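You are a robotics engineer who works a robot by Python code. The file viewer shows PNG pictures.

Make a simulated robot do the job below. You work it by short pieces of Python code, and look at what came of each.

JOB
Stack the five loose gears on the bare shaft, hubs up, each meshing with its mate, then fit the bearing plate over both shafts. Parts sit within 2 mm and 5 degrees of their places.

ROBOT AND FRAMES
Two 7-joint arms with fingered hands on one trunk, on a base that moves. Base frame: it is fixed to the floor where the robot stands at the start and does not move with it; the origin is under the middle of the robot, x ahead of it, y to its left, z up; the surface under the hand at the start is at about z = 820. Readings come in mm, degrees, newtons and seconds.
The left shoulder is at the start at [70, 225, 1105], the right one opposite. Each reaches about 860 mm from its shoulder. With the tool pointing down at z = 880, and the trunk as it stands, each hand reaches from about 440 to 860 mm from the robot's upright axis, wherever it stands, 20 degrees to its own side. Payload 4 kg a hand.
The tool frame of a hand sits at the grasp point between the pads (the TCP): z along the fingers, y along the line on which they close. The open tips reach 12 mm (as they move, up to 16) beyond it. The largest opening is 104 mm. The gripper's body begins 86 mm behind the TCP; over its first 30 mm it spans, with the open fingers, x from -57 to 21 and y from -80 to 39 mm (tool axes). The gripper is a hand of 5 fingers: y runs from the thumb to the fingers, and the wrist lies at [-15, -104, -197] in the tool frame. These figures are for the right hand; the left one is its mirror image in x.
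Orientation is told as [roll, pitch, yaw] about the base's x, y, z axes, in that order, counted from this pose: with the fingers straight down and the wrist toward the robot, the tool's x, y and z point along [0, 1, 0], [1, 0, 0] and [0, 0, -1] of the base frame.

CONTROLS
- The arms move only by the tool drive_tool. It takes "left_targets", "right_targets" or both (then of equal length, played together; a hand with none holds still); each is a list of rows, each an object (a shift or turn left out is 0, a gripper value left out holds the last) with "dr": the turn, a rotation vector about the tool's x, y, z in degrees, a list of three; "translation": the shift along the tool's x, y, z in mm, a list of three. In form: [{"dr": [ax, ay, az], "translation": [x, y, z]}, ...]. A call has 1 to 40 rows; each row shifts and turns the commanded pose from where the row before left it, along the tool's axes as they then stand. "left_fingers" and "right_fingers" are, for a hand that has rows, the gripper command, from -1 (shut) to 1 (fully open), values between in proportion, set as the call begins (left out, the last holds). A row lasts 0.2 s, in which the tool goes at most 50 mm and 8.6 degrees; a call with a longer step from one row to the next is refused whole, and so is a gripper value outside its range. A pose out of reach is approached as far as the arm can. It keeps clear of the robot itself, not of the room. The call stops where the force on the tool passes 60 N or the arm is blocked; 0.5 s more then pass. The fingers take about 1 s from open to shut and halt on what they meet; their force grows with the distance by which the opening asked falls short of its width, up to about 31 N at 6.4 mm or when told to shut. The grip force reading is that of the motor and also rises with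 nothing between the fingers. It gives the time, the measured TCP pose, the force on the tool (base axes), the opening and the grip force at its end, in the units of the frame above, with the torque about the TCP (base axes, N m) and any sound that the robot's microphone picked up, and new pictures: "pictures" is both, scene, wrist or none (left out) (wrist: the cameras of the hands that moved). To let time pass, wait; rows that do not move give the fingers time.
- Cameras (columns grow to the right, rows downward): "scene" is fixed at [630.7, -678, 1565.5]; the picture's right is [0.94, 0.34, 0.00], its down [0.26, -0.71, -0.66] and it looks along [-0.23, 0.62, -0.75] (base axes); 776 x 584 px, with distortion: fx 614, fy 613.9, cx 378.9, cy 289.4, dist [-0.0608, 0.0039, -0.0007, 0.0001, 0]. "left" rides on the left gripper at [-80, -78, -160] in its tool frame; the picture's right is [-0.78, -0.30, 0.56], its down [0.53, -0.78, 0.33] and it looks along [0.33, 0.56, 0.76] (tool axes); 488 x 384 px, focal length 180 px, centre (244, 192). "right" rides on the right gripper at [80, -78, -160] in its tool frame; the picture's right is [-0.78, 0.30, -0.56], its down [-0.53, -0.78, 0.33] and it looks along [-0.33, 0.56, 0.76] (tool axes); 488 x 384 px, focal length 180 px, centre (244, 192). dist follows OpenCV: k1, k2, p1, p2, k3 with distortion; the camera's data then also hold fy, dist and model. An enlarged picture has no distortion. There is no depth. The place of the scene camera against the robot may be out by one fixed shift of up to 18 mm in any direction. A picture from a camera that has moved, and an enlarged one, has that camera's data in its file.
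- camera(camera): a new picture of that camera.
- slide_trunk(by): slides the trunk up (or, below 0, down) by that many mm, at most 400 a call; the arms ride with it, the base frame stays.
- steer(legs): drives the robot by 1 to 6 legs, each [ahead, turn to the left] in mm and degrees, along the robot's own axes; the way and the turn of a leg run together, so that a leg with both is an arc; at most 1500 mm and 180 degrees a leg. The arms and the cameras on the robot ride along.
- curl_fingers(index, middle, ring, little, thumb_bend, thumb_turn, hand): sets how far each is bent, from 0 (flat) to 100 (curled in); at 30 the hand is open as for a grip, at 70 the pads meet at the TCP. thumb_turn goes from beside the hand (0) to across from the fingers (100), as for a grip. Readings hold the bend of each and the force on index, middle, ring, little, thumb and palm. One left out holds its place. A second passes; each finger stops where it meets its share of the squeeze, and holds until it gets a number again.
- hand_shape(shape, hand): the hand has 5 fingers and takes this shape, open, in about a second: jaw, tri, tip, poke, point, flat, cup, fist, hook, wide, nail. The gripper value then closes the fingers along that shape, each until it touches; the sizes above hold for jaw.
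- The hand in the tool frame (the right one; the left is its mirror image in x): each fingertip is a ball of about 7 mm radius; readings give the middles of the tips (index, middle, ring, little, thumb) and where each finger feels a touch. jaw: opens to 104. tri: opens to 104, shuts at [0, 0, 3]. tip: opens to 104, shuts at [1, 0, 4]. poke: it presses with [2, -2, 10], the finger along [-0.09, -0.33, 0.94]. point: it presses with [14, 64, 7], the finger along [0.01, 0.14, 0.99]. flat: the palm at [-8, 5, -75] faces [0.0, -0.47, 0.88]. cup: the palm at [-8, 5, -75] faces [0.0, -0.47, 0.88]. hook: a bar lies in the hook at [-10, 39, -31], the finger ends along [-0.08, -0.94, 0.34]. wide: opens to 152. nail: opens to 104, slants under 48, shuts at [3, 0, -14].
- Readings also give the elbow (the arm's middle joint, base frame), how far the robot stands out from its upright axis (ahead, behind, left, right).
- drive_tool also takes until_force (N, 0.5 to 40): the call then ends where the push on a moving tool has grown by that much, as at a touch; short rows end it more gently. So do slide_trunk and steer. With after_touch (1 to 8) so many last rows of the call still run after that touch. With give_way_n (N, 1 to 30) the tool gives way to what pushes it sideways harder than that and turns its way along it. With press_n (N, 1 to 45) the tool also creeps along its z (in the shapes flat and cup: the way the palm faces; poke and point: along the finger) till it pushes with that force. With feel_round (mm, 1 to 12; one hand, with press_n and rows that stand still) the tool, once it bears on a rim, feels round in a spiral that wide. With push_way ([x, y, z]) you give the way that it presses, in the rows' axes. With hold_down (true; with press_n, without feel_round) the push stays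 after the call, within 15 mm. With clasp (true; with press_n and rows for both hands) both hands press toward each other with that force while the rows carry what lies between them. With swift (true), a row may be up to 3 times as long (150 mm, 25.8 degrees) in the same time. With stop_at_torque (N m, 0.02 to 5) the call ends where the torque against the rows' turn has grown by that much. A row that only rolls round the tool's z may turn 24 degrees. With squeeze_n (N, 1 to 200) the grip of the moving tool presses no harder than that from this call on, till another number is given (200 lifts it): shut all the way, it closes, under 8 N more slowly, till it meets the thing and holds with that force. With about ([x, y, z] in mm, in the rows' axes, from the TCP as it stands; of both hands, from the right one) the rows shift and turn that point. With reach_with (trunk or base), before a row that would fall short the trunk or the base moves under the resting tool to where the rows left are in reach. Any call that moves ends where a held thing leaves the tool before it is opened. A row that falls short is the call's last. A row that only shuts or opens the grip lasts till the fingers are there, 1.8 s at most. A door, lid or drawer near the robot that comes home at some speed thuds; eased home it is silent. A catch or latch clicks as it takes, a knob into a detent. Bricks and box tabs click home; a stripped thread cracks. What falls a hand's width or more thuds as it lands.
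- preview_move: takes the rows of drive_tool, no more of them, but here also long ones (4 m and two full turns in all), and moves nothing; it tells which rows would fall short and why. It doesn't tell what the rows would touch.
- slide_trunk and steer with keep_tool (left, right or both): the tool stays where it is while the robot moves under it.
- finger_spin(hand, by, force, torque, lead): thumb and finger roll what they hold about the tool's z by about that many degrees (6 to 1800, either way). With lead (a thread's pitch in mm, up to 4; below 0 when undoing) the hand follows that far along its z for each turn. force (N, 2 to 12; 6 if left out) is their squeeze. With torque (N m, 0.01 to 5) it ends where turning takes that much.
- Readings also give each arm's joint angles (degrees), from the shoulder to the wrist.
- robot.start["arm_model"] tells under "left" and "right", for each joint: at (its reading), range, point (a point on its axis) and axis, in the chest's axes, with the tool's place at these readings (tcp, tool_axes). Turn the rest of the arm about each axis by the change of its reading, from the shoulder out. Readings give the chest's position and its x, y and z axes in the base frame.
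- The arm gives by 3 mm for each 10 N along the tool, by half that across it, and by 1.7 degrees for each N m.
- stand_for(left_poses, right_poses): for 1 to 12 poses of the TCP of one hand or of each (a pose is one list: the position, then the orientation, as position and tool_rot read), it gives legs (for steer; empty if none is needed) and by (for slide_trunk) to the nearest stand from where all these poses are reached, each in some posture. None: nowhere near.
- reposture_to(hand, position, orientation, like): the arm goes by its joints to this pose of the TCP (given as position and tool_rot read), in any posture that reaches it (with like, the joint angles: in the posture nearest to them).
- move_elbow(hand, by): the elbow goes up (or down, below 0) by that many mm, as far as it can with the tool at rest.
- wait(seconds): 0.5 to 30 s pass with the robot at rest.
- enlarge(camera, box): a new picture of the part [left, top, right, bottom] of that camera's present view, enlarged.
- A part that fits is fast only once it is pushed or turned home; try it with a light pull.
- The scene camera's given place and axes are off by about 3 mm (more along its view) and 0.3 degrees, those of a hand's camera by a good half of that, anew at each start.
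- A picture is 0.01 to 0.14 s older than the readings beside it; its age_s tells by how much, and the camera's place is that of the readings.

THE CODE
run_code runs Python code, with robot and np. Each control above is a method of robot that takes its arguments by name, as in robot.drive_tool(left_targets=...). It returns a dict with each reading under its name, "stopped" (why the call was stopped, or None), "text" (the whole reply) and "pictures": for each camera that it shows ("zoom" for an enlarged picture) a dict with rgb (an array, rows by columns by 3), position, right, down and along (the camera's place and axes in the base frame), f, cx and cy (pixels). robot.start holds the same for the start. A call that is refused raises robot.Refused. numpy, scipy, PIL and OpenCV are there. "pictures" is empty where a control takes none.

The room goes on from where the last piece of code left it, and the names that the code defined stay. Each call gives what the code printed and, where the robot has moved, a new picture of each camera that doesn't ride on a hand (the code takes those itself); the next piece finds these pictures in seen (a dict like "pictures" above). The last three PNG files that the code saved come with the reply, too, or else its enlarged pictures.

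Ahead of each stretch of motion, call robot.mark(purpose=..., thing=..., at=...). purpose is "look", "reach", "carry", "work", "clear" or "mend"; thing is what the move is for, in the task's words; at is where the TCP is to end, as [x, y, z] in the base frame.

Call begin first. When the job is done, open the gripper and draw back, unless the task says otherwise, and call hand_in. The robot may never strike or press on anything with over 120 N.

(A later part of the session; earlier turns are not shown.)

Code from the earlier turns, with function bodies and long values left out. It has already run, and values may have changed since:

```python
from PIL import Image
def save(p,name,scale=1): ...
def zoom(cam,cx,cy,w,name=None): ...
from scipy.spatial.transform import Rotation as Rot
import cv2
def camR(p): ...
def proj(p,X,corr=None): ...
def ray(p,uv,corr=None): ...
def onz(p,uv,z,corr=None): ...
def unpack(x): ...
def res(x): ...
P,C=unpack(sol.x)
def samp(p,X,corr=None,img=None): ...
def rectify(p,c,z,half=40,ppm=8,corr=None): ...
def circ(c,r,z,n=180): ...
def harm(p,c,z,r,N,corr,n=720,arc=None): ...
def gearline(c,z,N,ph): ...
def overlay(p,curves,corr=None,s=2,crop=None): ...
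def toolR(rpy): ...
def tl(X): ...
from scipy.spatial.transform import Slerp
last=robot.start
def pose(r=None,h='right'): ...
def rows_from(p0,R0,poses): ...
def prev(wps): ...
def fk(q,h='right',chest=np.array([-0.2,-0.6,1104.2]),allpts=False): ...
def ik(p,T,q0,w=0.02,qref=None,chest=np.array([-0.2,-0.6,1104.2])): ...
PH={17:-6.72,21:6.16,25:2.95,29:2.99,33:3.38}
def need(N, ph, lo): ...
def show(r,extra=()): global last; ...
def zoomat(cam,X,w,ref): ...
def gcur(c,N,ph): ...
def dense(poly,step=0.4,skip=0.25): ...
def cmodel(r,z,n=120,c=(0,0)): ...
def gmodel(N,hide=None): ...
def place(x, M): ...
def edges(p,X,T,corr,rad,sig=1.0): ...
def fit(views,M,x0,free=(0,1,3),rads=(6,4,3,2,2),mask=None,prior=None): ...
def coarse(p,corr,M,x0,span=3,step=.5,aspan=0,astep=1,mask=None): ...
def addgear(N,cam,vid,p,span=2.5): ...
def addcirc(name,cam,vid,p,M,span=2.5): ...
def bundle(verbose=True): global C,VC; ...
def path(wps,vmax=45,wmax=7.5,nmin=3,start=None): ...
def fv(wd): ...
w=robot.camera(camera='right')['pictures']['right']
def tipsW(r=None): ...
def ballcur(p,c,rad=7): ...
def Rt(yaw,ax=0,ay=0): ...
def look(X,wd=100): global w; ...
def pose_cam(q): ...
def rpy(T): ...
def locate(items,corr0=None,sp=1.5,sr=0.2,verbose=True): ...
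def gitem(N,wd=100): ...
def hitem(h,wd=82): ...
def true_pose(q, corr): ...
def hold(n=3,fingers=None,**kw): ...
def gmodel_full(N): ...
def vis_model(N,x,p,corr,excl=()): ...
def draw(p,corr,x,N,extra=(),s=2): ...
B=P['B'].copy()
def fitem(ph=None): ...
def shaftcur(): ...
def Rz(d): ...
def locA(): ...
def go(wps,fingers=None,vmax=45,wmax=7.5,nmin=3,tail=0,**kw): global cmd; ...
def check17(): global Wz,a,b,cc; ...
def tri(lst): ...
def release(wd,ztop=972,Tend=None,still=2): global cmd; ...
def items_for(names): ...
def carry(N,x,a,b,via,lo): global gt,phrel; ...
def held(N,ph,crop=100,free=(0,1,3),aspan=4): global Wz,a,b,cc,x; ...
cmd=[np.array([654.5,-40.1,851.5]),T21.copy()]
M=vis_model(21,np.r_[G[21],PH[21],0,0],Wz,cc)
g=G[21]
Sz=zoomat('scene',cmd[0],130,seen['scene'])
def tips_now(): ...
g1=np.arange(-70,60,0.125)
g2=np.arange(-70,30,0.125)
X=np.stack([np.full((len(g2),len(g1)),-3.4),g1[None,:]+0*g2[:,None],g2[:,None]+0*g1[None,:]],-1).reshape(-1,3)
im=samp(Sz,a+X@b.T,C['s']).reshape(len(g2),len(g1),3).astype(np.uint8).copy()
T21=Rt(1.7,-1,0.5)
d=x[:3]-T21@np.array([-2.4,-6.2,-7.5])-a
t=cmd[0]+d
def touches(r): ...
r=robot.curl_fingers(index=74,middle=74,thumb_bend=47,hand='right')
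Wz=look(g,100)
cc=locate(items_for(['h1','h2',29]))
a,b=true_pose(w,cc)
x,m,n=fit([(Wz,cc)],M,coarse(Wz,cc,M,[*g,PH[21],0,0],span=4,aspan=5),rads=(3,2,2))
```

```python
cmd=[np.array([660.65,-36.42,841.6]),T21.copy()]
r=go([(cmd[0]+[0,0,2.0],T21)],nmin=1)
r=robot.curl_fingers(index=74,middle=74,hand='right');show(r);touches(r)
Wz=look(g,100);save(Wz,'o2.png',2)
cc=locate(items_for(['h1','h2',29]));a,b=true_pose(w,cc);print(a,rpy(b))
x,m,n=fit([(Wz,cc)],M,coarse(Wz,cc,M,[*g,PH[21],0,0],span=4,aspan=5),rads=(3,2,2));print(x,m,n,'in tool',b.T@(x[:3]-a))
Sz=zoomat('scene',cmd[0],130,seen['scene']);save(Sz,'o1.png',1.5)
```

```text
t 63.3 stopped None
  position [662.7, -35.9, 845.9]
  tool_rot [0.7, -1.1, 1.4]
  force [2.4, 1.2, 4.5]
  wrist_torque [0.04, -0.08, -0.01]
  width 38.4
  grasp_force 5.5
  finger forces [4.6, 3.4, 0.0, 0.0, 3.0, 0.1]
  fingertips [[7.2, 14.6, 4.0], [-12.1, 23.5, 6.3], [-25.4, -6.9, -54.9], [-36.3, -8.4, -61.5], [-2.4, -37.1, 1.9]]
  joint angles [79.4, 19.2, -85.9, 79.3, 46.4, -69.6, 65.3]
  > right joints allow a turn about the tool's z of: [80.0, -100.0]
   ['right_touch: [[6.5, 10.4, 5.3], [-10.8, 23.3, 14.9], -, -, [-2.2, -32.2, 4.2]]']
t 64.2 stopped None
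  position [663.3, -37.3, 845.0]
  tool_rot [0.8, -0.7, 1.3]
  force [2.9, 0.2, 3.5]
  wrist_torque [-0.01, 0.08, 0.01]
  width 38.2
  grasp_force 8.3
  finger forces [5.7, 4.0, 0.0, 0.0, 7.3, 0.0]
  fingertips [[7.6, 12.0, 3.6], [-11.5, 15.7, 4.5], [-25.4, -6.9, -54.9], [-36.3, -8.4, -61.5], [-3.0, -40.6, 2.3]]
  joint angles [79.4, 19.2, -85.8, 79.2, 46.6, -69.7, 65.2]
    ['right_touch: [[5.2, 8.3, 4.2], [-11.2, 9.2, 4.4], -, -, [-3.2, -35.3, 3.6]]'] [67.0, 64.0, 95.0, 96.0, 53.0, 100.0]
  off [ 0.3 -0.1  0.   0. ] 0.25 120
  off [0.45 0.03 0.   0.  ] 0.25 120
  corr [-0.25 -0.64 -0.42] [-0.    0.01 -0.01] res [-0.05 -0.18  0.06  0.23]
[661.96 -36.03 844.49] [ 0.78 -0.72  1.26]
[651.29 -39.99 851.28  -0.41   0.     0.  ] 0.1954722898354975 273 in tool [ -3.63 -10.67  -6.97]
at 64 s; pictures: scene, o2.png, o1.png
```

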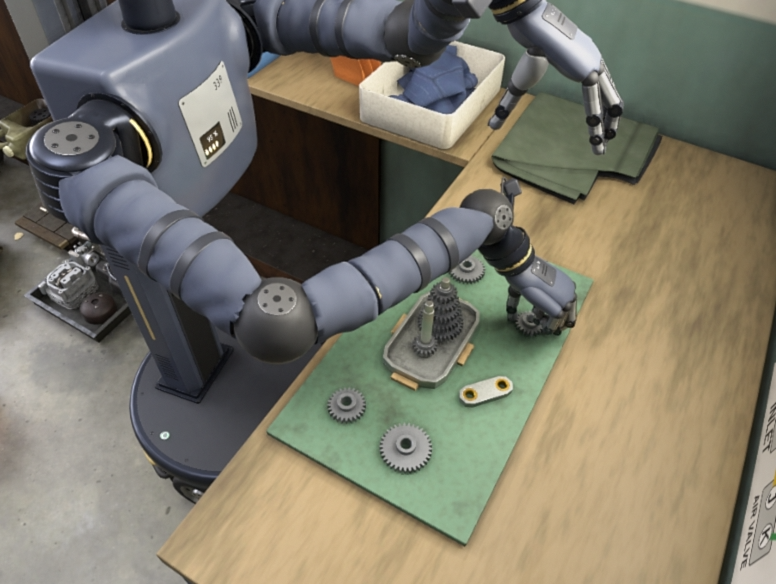

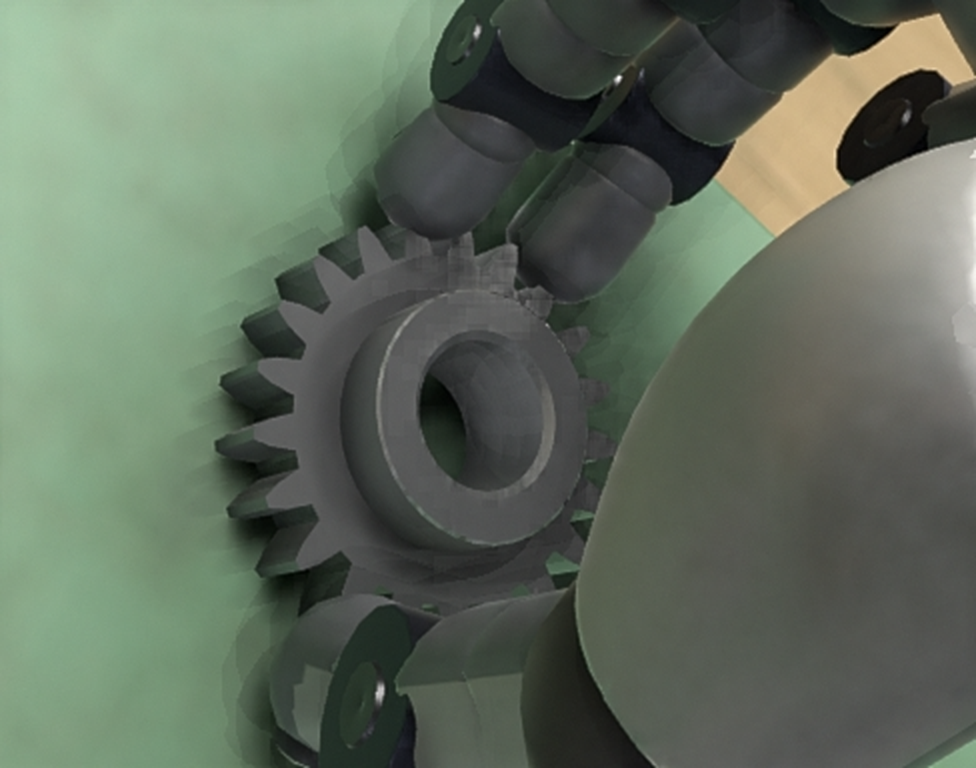

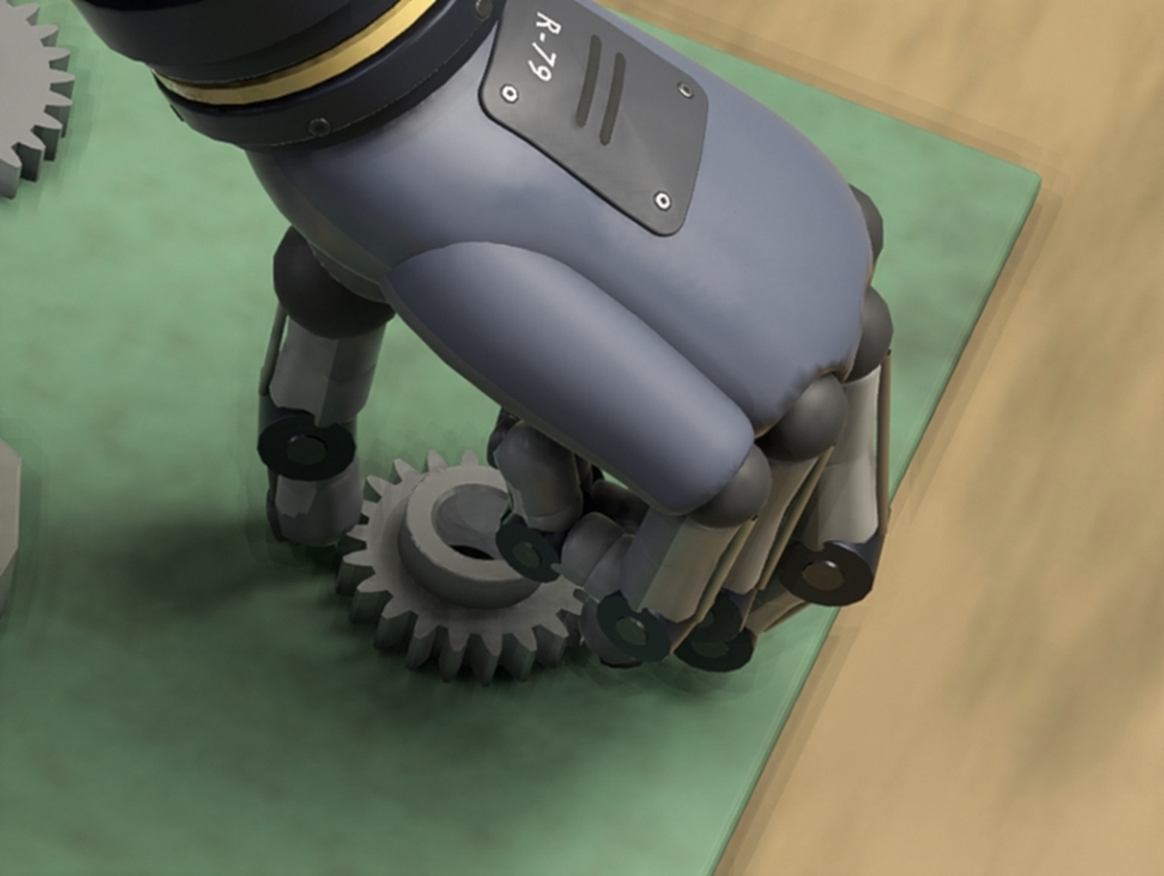

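```python
T21=Rt(1.7,-2.2,0.5)
r=go([(cmd[0]+[-1.0,0,-2.0],T21)],nmin=2,tail=4,press_n=10);touches(r)
Wz=look(g,100);save(Wz,'o2.png',2)
cc=locate(items_for(['h1','h2',29]));a,b=true_pose(w,cc);print(a,rpy(b))
x,m,n=fit([(Wz,cc)],M,coarse(Wz,cc,M,x,span=3,aspan=4),rads=(3,2,2));print(x,m,n,'in tool',b.T@(x[:3]-a))
Sz=zoomat('scene',cmd[0],130,seen['scene']);save(Sz,'o1.png',1.5)
print(robot.preview_move(right_targets=[{'translation':[0,0,0]}])['text'])
```

```text
t 65.5 stopped stopped in row 4 (right hand): the held thing left the tool; the commanded pose is now the measured one
  position [662.9, -37.5, 844.6]
  tool_rot [0.7, -1.6, 1.3]
  force [1.8, 0.4, 1.2]
  wrist_torque [-0.02, 0.06, 0.0]
  width 38.2
  grasp_force 8.8
  finger forces [4.8, 4.5, 0.1, 0.0, 7.8, 0.0]
  fingertips [[7.6, 12.0, 3.6], [-11.2, 14.8, 3.6], [-25.4, -6.9, -54.9], [-36.3, -8.4, -61.5], [-3.5, -40.7, 2.2]]
  joint angles [79.1, 19.5, -85.9, 80.2, 45.3, -69.6, 66.0]
  > right joints allow a turn about the tool's z of: [80.0, -100.0]
  > stopped in row 4 (right hand): the held thing left the tool; the commanded pose is now the measured one
   ['right_touch: [[6.2, 7.3, 3.0], [-9.4, 9.3, 3.0], -, -, [-2.6, -36.7, 2.5]]']
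  !! stopped, cmd [660.65 -36.42 843.6 ]
    ['right_touch: [[6.2, 7.3, 3.0], [-9.4, 9.3, 3.0], -, -, [-2.6, -36.7, 2.5]]'] [68.0, 65.0, 95.0, 96.0, 52.0, 100.0]
  off [-0.51  0.87  0.    0.  ] 0.24 120
  off [-0.75  0.77  0.    0.  ] 0.23 120
  corr [0.37 0.27 0.61] [-0.02 -0.04 -0.  ] res [-0.07  0.16  0.09 -0.21]
[661.36 -36.41 843.6 ] [ 0.59 -1.67  1.38]
[649.67 -40.28 851.28  -0.87   0.     0.  ] 0.20295576672321086 289 in tool [ -3.5  -11.56  -8.06]
every row is in reach
right fingertips at the last pose, as now bent (base frame): [[674.0, -30.0, 841.0], [677.0, -49.0, 840.0], [654.0, -63.0, 898.0], [653.0, -74.0, 905.0], [622.0, -41.0, 840.0]]
at 65 s; pictures: scene, o2.png, o1.png
```

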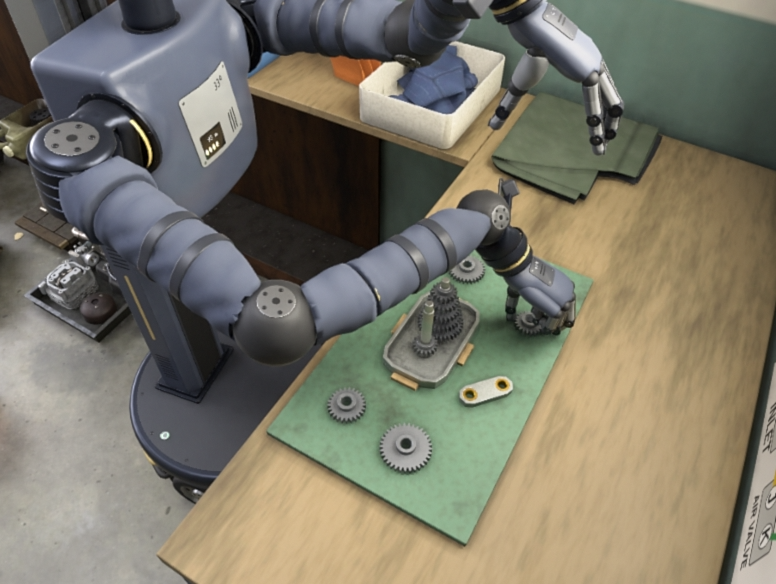

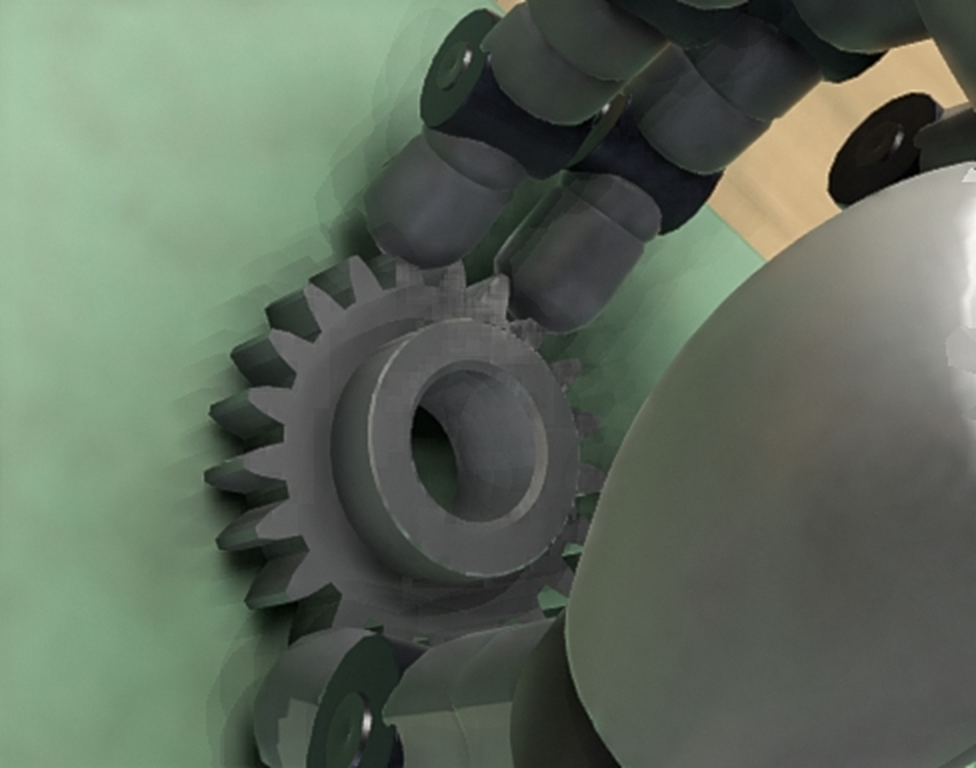

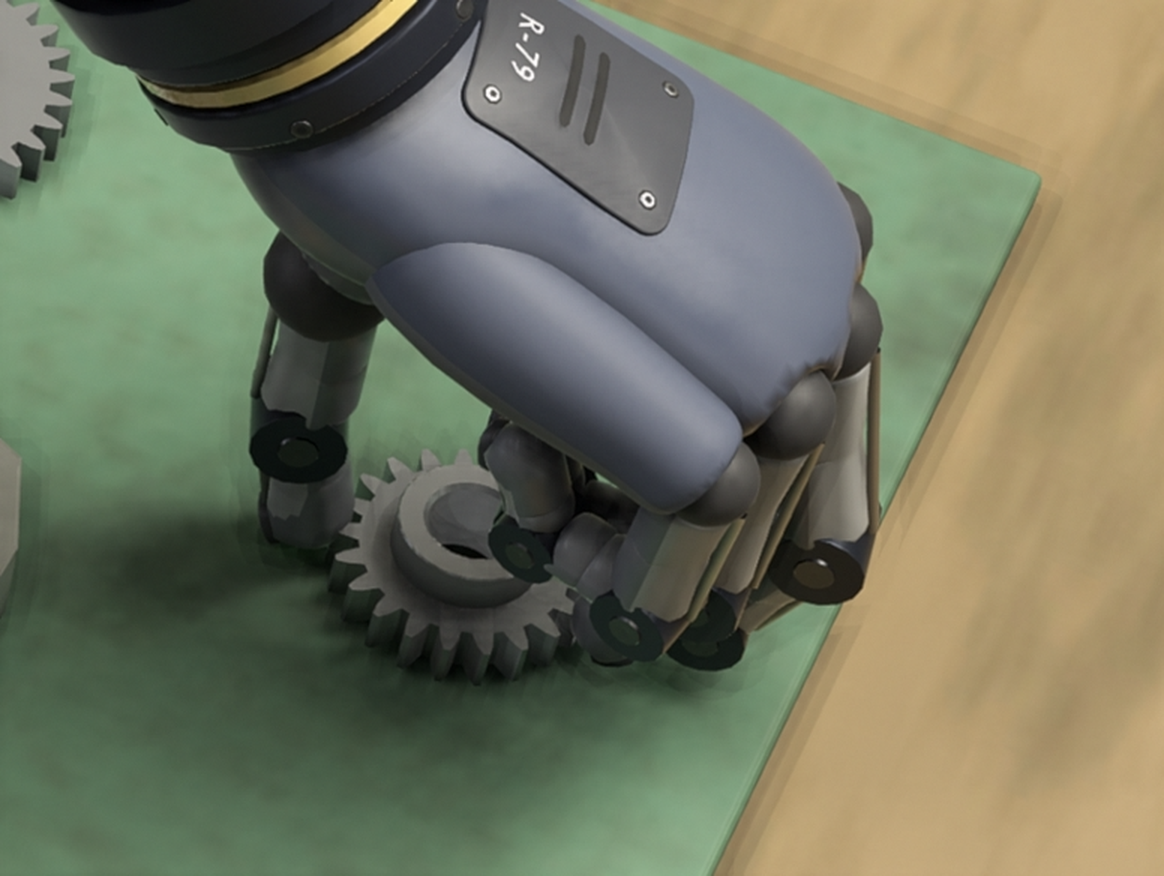

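```python
cmd=[np.array([661.8,-37.2,843.8]),toolR([0.6,-1.65,1.35])]
T21=toolR([0.6,-1.1,1.35])
r=go([(cmd[0]+[0,0,-1.0],T21)],nmin=1,tail=4,press_n=10);touches(r)
Wz=look(g,100);save(Wz,'o2.png',2)
cc=locate(items_for(['h1','h2',29]));a,b=true_pose(w,cc);print(a,rpy(b))
x,m,n=fit([(Wz,cc)],M,coarse(Wz,cc,M,x,span=3,aspan=4),rads=(3,2,2));print(x,m,n,'in tool',b.T@(x[:3]-a))
print(robot.preview_move(right_targets=[{'translation':[0,0,0]}])['text'])
```

```text
t 66.7 stopped None
  position [662.1, -36.0, 842.7]
  tool_rot [0.6, -1.1, 1.4]
  force [2.9, 0.1, 10.7]
  wrist_torque [0.0, 0.37, 0.01]
  width 38.1
  grasp_force 12.9
  finger forces [4.6, 5.5, 0.0, 0.0, 15.1, 0.0]
  fingertips [[6.2, 11.4, 2.6], [-11.8, 13.7, 3.3], [-25.4, -6.9, -54.9], [-36.3, -8.4, -61.5], [-3.5, -40.7, 2.2]]
  joint angles [79.0, 19.2, -85.7, 79.1, 46.0, -69.5, 65.2]
  > right joints allow a turn about the tool's z of: [80.0, -100.0]
   ['right_touch: [[5.3, 6.3, 3.2], [-11.7, 8.1, 2.8], -, -, [-1.5, -40.5, 6.4]]']
    ['right_touch: [[5.3, 6.3, 3.2], [-11.7, 8.1, 2.8], -, -, [-1.5, -40.5, 6.4]]'] [68.0, 66.0, 95.0, 96.0, 52.0, 100.0]
  off [-0.79 -0.23  0.    0.  ] 0.25 120
  off [-0.85 -0.21  0.    0.  ] 0.25 120
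  corr [0.59 0.36 0.16] [-0.04 -0.    0.  ] res [-0.05  0.09  0.05 -0.13]
[662.05 -36.35 842.86] [ 0.68 -1.05  1.36]
[649.78 -40.4  851.28  -1.04   0.     0.  ] 0.24332026866098785 286 in tool [ -3.66 -12.21  -8.69]
every row is in reach
right fingertips at the last pose, as now bent (base frame): [[674.0, -30.0, 835.0], [676.0, -48.0, 835.0], [655.0, -63.0, 892.0], [654.0, -74.0, 899.0], [622.0, -41.0, 835.0]]
at 67 s; pictures: scene, o2.png
```

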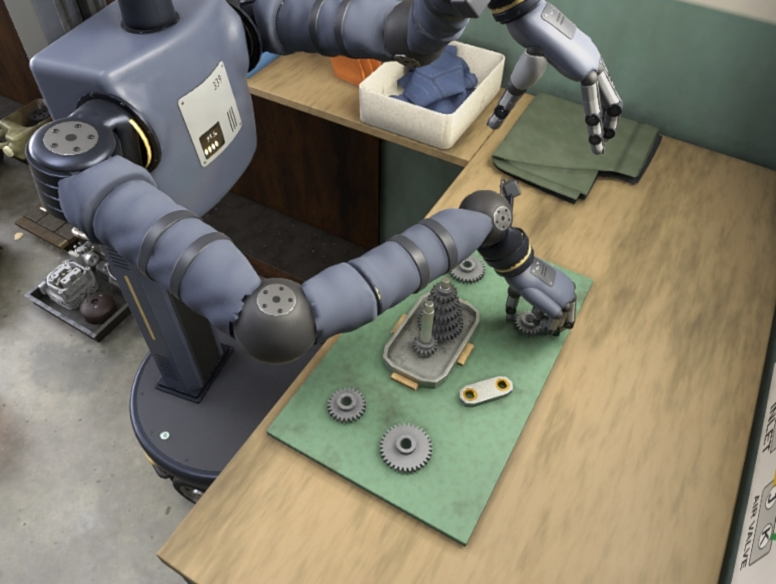

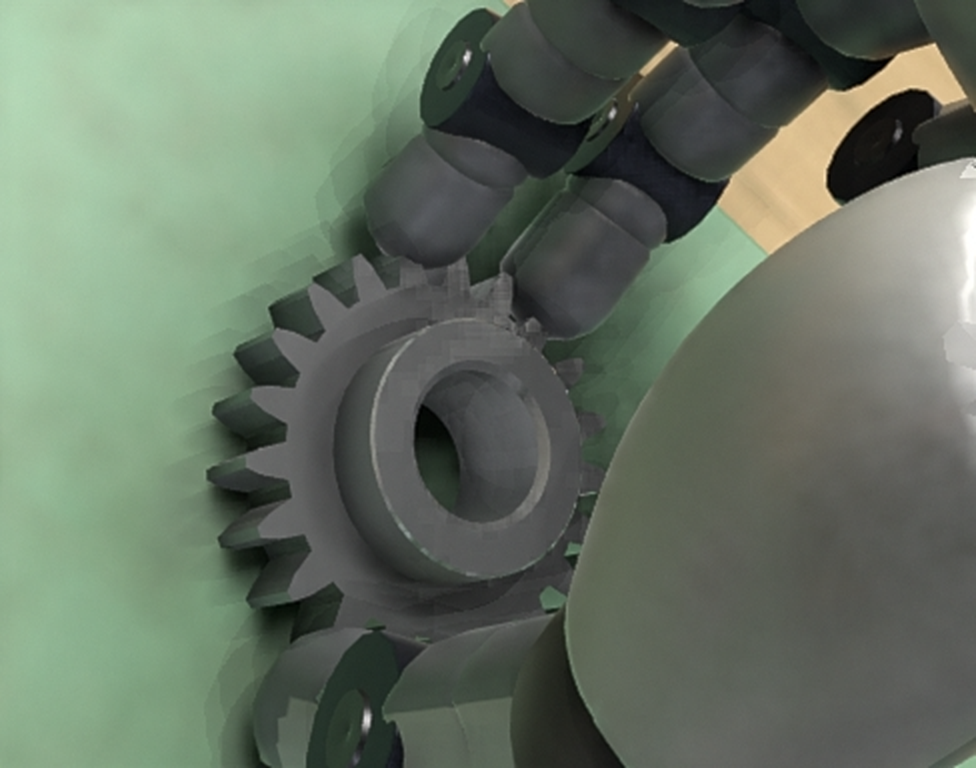

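```python
cmd=[np.array([661.8,-37.2,837.6]),T21.copy()]
T21=toolR([0.6,-0.3,1.35])
r=go([(cmd[0]+[0,0,-0.6],T21)],nmin=1,tail=2,press_n=10);touches(r)
robot.mark(purpose='carry',thing='21-tooth gear to the bare shaft',at=[526,-145,874])
r=go([(cmd[0]+[-1,0,20],T21)],vmax=4)
gt=np.array([-3.66,-12.2,-9.0])
x,x6=held(21,-1)
```

```text
t 67.5 stopped None
  position [662.6, -35.9, 842.3]
  tool_rot [0.5, -0.5, 1.4]
  force [2.2, -1.1, 10.1]
  wrist_torque [-0.01, 0.23, 0.04]
  width 38.1
  grasp_force 12.6
  finger forces [4.3, 6.7, 0.1, 0.0, 13.4, 0.1]
  fingertips [[6.2, 11.4, 2.6], [-11.9, 12.2, 3.5], [-25.4, -6.9, -54.9], [-36.3, -8.4, -61.5], [-3.4, -41.2, 2.1]]
  joint angles [79.0, 18.9, -85.5, 78.4, 46.7, -69.6, 64.5]
  > right joints allow a turn about the tool's z of: [80.0, -100.0]
   ['right_touch: [[6.0, 5.4, 3.1], [-11.3, 7.3, 4.9], -, -, [-2.0, -39.8, 4.6]]']
    ['right_touch: [[6.0, 5.4, 3.1], [-11.3, 7.3, 4.9], -, -, [-2.0, -39.8, 4.6]]'] [69.0, 67.0, 95.0, 96.0, 51.0, 100.0]
t 69.3 stopped None
  position [661.8, -37.1, 856.6]
  tool_rot [0.5, -0.5, 1.4]
  force [-0.6, -0.5, -1.4]
  wrist_torque [0.03, 0.01, -0.05]
  width 30.3
  grasp_force 6.3
  finger forces [3.2, 2.7, 0.1, 0.1, 6.4, 0.0]
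  fingertips [[5.1, 3.9, 1.5], [-11.3, 6.0, -0.4], [-25.4, -6.9, -54.9], [-36.3, -8.4, -61.5], [-2.0, -39.3, 2.6]]
  joint angles [80.0, 19.4, -84.6, 79.9, 47.3, -71.4, 64.3]
  > right joints allow a turn about the tool's z of: [80.0, -100.0]
   ['right_touch: [[4.5, -0.3, 1.9], [-12.1, -0.1, 1.2], -, -, [-2.5, -35.6, 1.7]]']
  off [-0.81  0.87  0.    0.  ] 0.26 120
  off [-0.87  0.8   0.    0.  ] 0.25 120
  corr [ 0.52 -0.27  0.25] [-0.04 -0.03  0.03] res [-0.01 -0.04  0.05  0.02]
hand [660.79 -37.2  856.15] [ 0.54 -0.55  1.29] cmd [660.8 -37.2 857. ] [ 0.6  -0.3   1.35]
gear [648.35 -41.45 865.     2.43   0.     0.  ] 0.34 98 in tool [ -3.89 -12.45  -9.  ] to A [-133.99 -103.75] turn -8.096521205664038
6dof [647.29 -39.96 867.69   0.82  -0.15   3.82] 0.31 99 in tool [ -2.35 -13.45 -11.68]
at 69 s; pictures: scene, o2.png, o1.png
```

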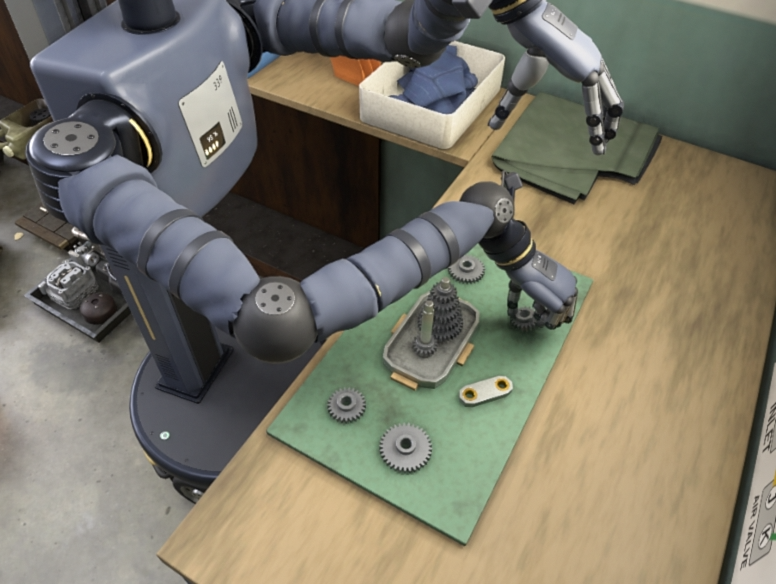

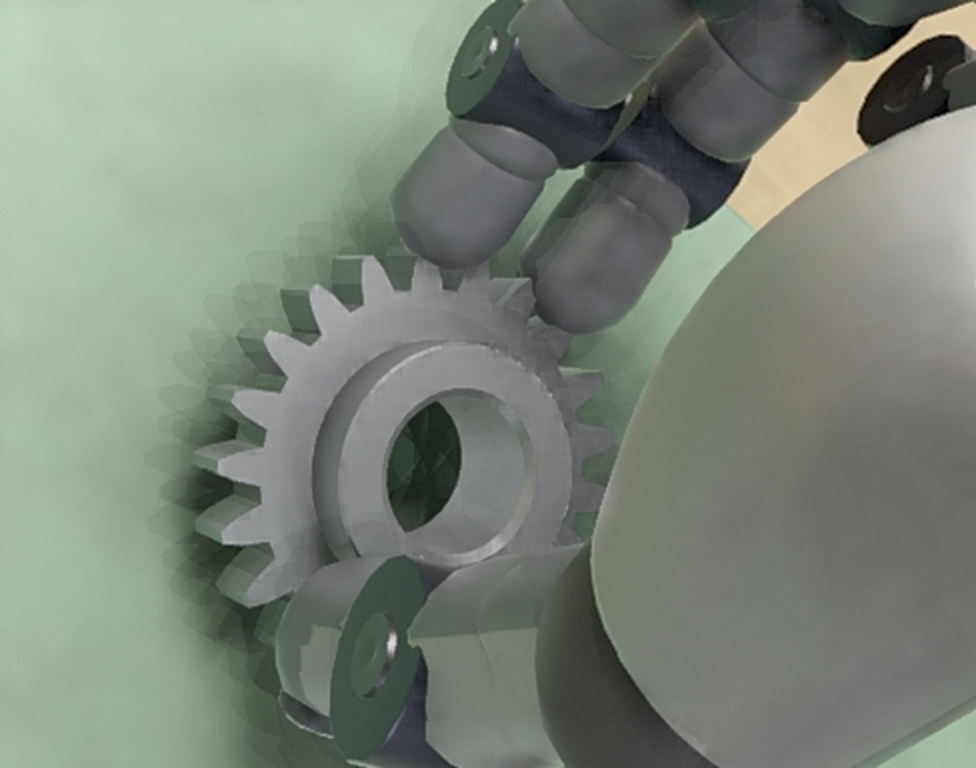

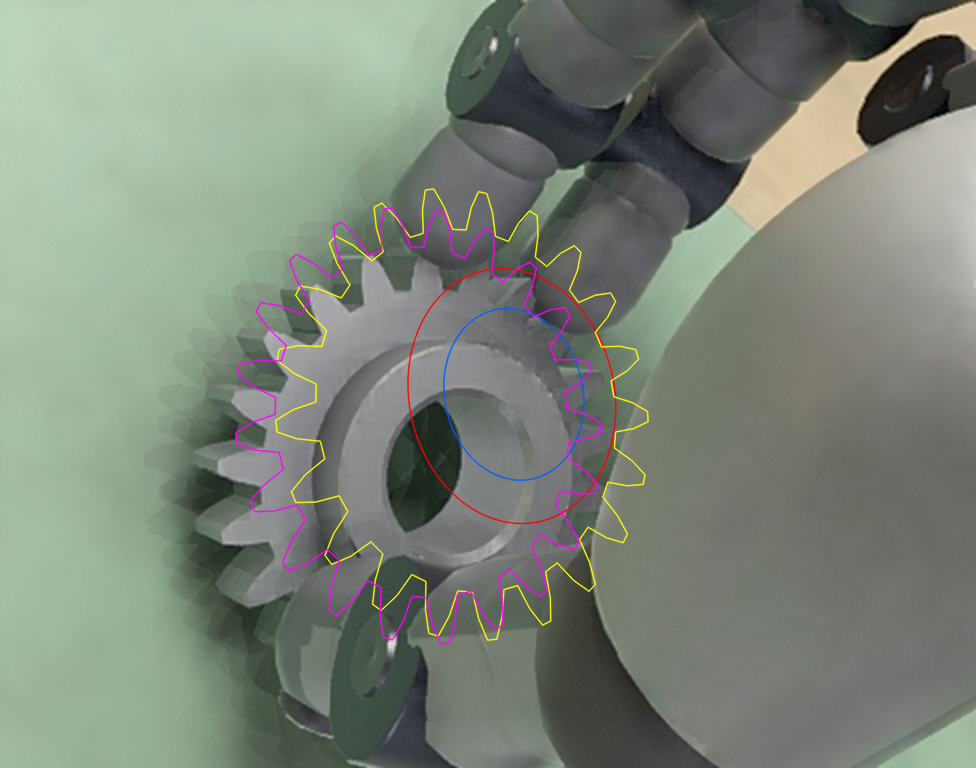

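```python
Wb={k:v for k,v in Wz.items() if not isinstance(k,tuple)}
best=None
c0=onz(Wz,(455/2,473/2),859,cc)
for tilt in (-14,-18,-22):
  for ph in (-6,-2,2,6):
    x0=np.r_[c0,ph,0,tilt];M=vis_model(21,x0,Wb,cc,excl=[[(135,290),(300,270),(300,384),(135,384)],[(295,0),(488,0),(488,384),(295,384)]])
    xx=coarse(Wb,cc,M,x0,span=1.5)
    xx,m,n=fit([(Wb,cc)],M,xx,free=range(6),rads=(6,4,3,2,2))
    if best is None or n/(m+.3)>best[0]: best=(n/(m+.3),xx,m,n)
print(best);xx=best[1]
save(draw(Wb,cc,xx,21),'o1.png')
Rg=Rot.from_euler('zxy',xx[3:6],degrees=True).as_matrix()
VO=np.array([0.6,1.7,-2.5])
for t_ in np.array(last['right_fingertips'])[[0,1,4]]:
    q=Rg.T@(a+b@(t_+VO)-xx[:3]);print('radius',np.hypot(*q[:2]),'height over underside',q[2]+17)
print('lowest',(gearline((0,0),-17,21,0)@Rg.T+xx[:3])[:,2].min())
Sz=zoomat('scene',cmd[0],130,seen['scene']);save(draw(Sz,C['s'],xx,21,s=1.5),'o2.png');save(Sz,'o3.png',1.5)
```

```text
(np.float64(463.13472441960613), array([640.06, -41.47, 859.96,  -4.45,  -0.23, -12.11]), np.float64(0.22684453817574865), 244)
radius 27.01036718567176 height over underside 8.906600009486198
radius 28.50377332223866 height over underside 10.054464591089552
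radius 17.466621558144627 height over underside 16.3570266532344
lowest 838.5208474287359
at 69 s; pictures: o1.png, o2.png, o3.png
```

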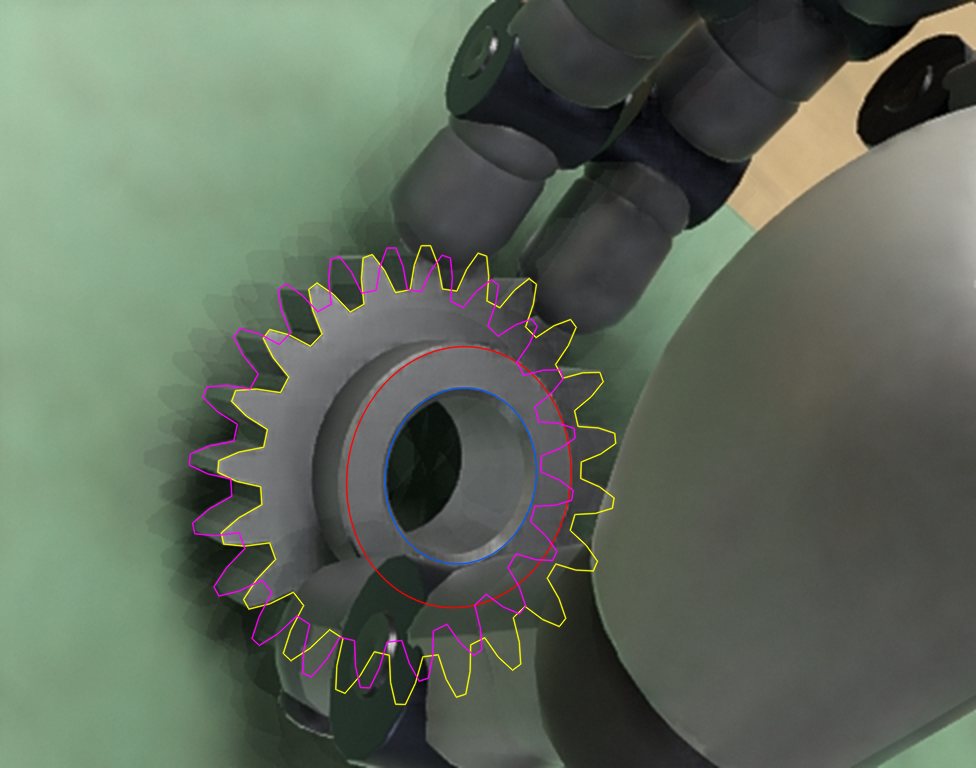

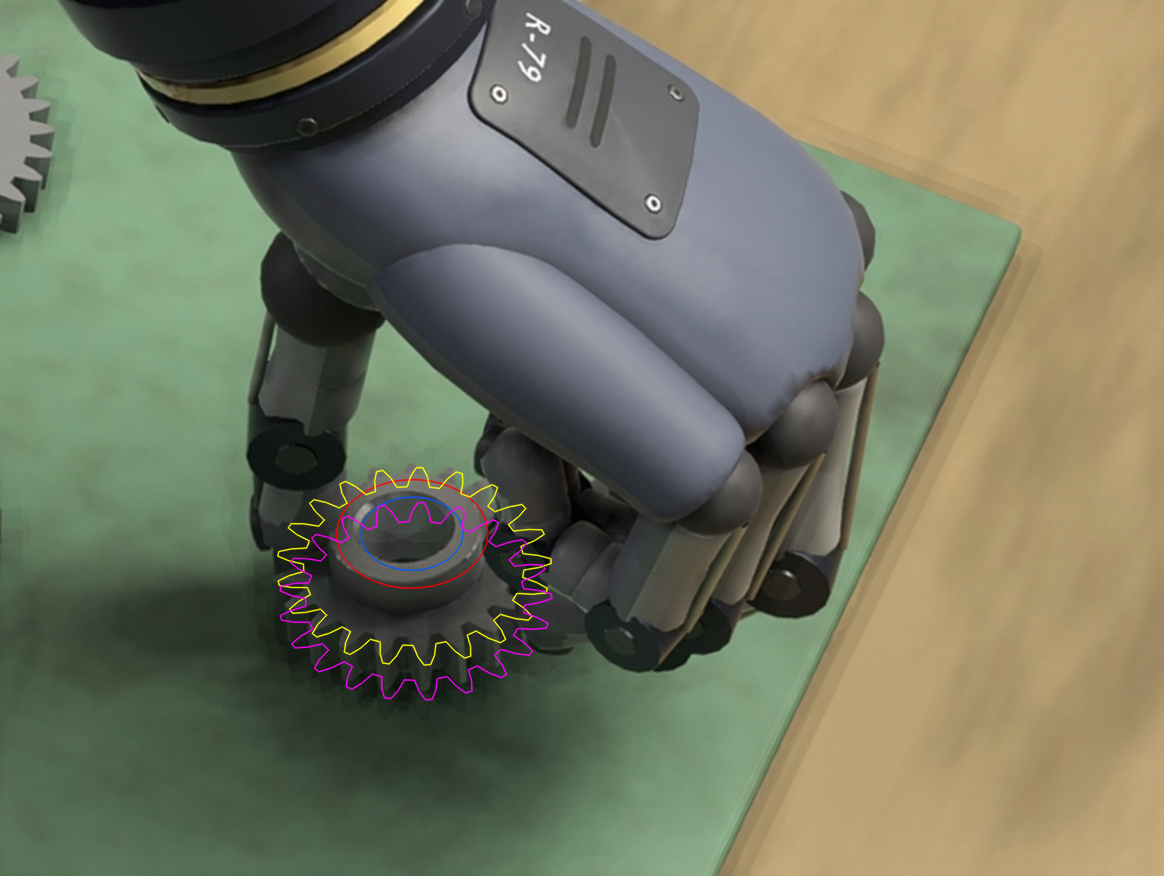

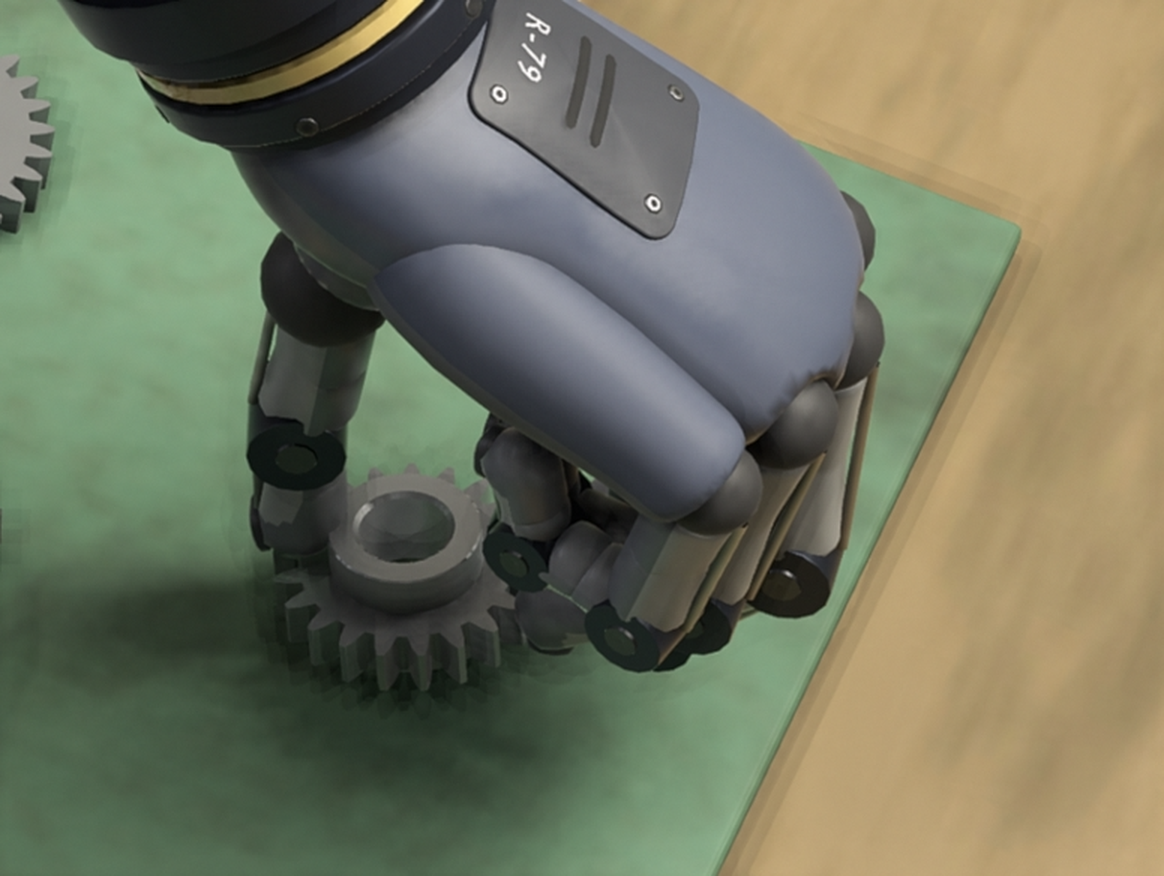

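```python
def bright(p,gm=0.6):
    q={k:v for k,v in p.items() if not isinstance(k,tuple)};q['rgb']=(255*(p['rgb']/255.)**gm).astype(np.uint8);return q
Sb=bright(Sz)
cw=proj(Wz,xx[:3],cc)[0]
X=tri([(Wz,cw,cc),(Sz,np.array([403.5,528.5])/1.5,C['s'])]);print(X,xx)
x0=xx.copy();x0[:3]=X
M=vis_model(21,x0,Wb,cc,excl=[[(135,290),(300,270),(300,384),(135,384)],[(295,0),(488,0),(488,384),(295,384)]])
x1,m,n=fit([(Wb,cc),(Sb,C['s'])],M,x0,free=range(6),rads=(4,3,2,2));print(x1,m,n)
save(draw(Sb,C['s'],x1,21,s=3)[800:1500,450:1300],'o2.png');save(draw(Wb,cc,x1,21),'o1.png')
Rg=Rot.from_euler('zxy',x1[3:6],degrees=True).as_matrix()
for t_ in np.array(last['right_fingertips'])[[0,1,4]]:
    q=Rg.T@(a+b@(t_+VO)-x1[:3]);print('radius',np.hypot(*q[:2]),'height over underside',q[2]+17)
print('lowest',(gearline((0,0),-17,21,0)@Rg.T+x1[:3])[:,2].min(),'in tool',b.T@(x1[:3]-a))
save(np.array(Image.fromarray(Sb['rgb']).resize((776*4,584*4),Image.LANCZOS))[1000:1950,550:1750],'o3.png')
```

```text
[639.11 -41.2  860.66] [640.06 -41.47 859.96  -4.45  -0.23 -12.11]
[639.64 -41.   861.08  -4.98  -0.21 -10.93] 0.31114950799342755 355
radius 27.179186418030856 height over underside 8.237657068717406
radius 28.944803857508138 height over underside 9.446746674029157
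radius 17.19668375467644 height over underside 14.811813348135962
lowest 840.0373516726862 in tool [ -3.27 -21.19  -5.16]
at 69 s; pictures: o2.png, o1.png, o3.png
```

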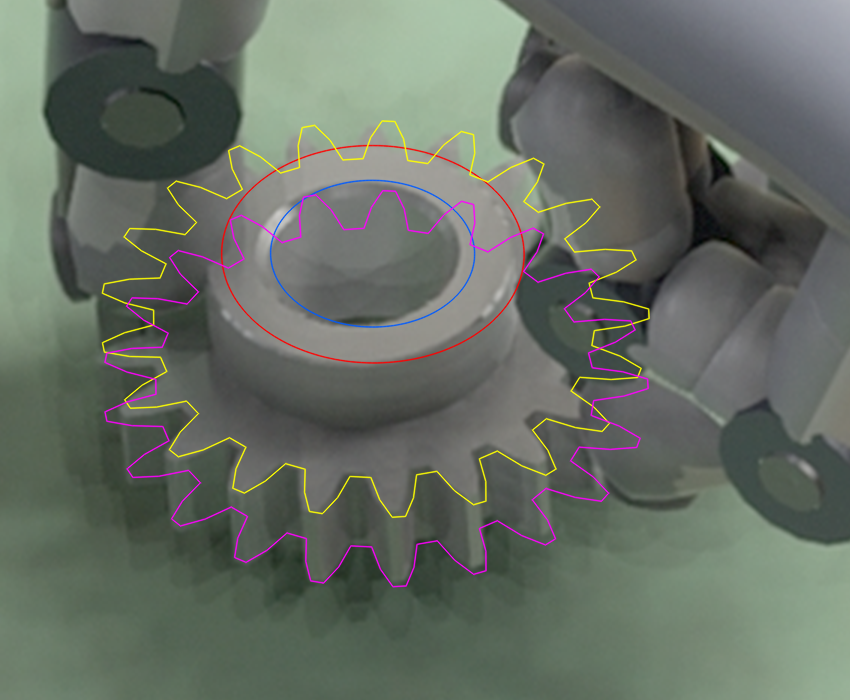

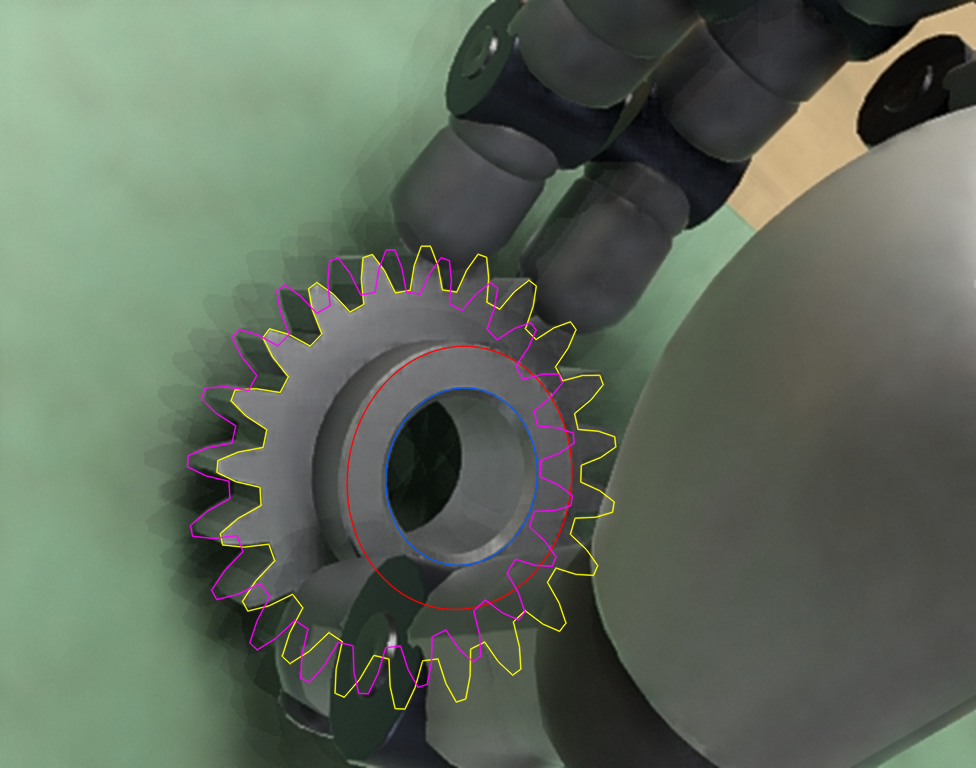

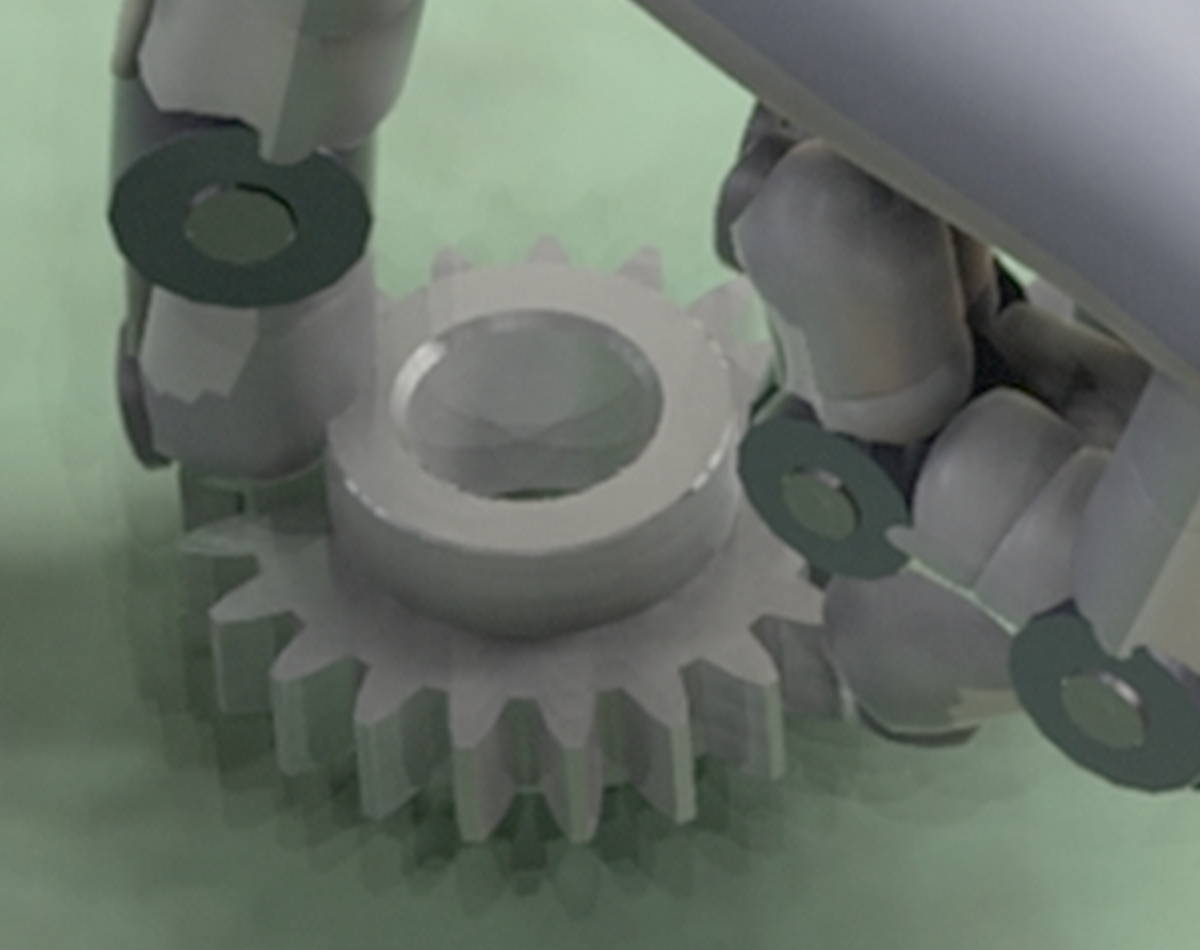

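```python
xg=np.array([639.5,-41.2,860.7,-4.7,-0.2,-11.5])
Rg=Rot.from_euler('zxy',xg[3:6],degrees=True).as_matrix()
gt=b.T@(xg[:3]-a);Rgt=b.T@Rg
dy=need(21,xg[3],-9);print(dy)
Rgoal=Rz(xg[3]+dy)
Tn=Rgoal@Rg.T@cmd[1];print(rpy(Tn))
t=np.array([B[0],B[1],B[2]+8+17])-Tn@gt-np.array([0,0.3,0])
sl=Slerp([0,1],Rot.from_matrix([cmd[1],Tn]))
wps=[(cmd[0]+[-2,-1,25],sl(.08).as_matrix()),(np.array([635,-52,935.]),sl(.45).as_matrix()),(np.array([590,-75,t[2]+3]),sl(.85).as_matrix()),(t,Tn)]
rows,poses=path(wps,vmax=22,start=tuple(cmd));print(len(rows),t)
pv=robot.preview_move(right_targets=rows);print(pv['text'])
if pv['text'].startswith('every'):
    robot.mark(purpose='mend',thing='21-tooth gear to the stub of the geared shaft, for a deeper grip',at=[float(t[0]),float(t[1]),float(t[2]-23)])
    r=go(wps,vmax=22)
    ONMAT=[25,29,33];HOLES=['h1','h2']
    Wz=look(cmd[0]+cmd[1]@gt-[0,0,10],110);save(Wz,'o2.png',2);save(w,'w.png',2)
```

```text
-0.9709196192311005
[ 1.08 11.19  0.44]
13 [543.   -92.52 964.54]
right hand would fall short: row 6, 7, 8 (row 6: the arm would meet the other arm; short by 8.0 mm and 1.0 degrees; another posture of the arm reaches the last pose; with reach_with the robot looks for a place from which the rows are in reach)
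right fingertips at the last pose, as now bent (base frame): [[547.0, -87.0, 963.0], [548.0, -104.0, 963.0], [547.0, -119.0, 1019.0], [548.0, -130.0, 1026.0], [504.0, -95.0, 969.0]]
at 69 s; pictures: scene
```

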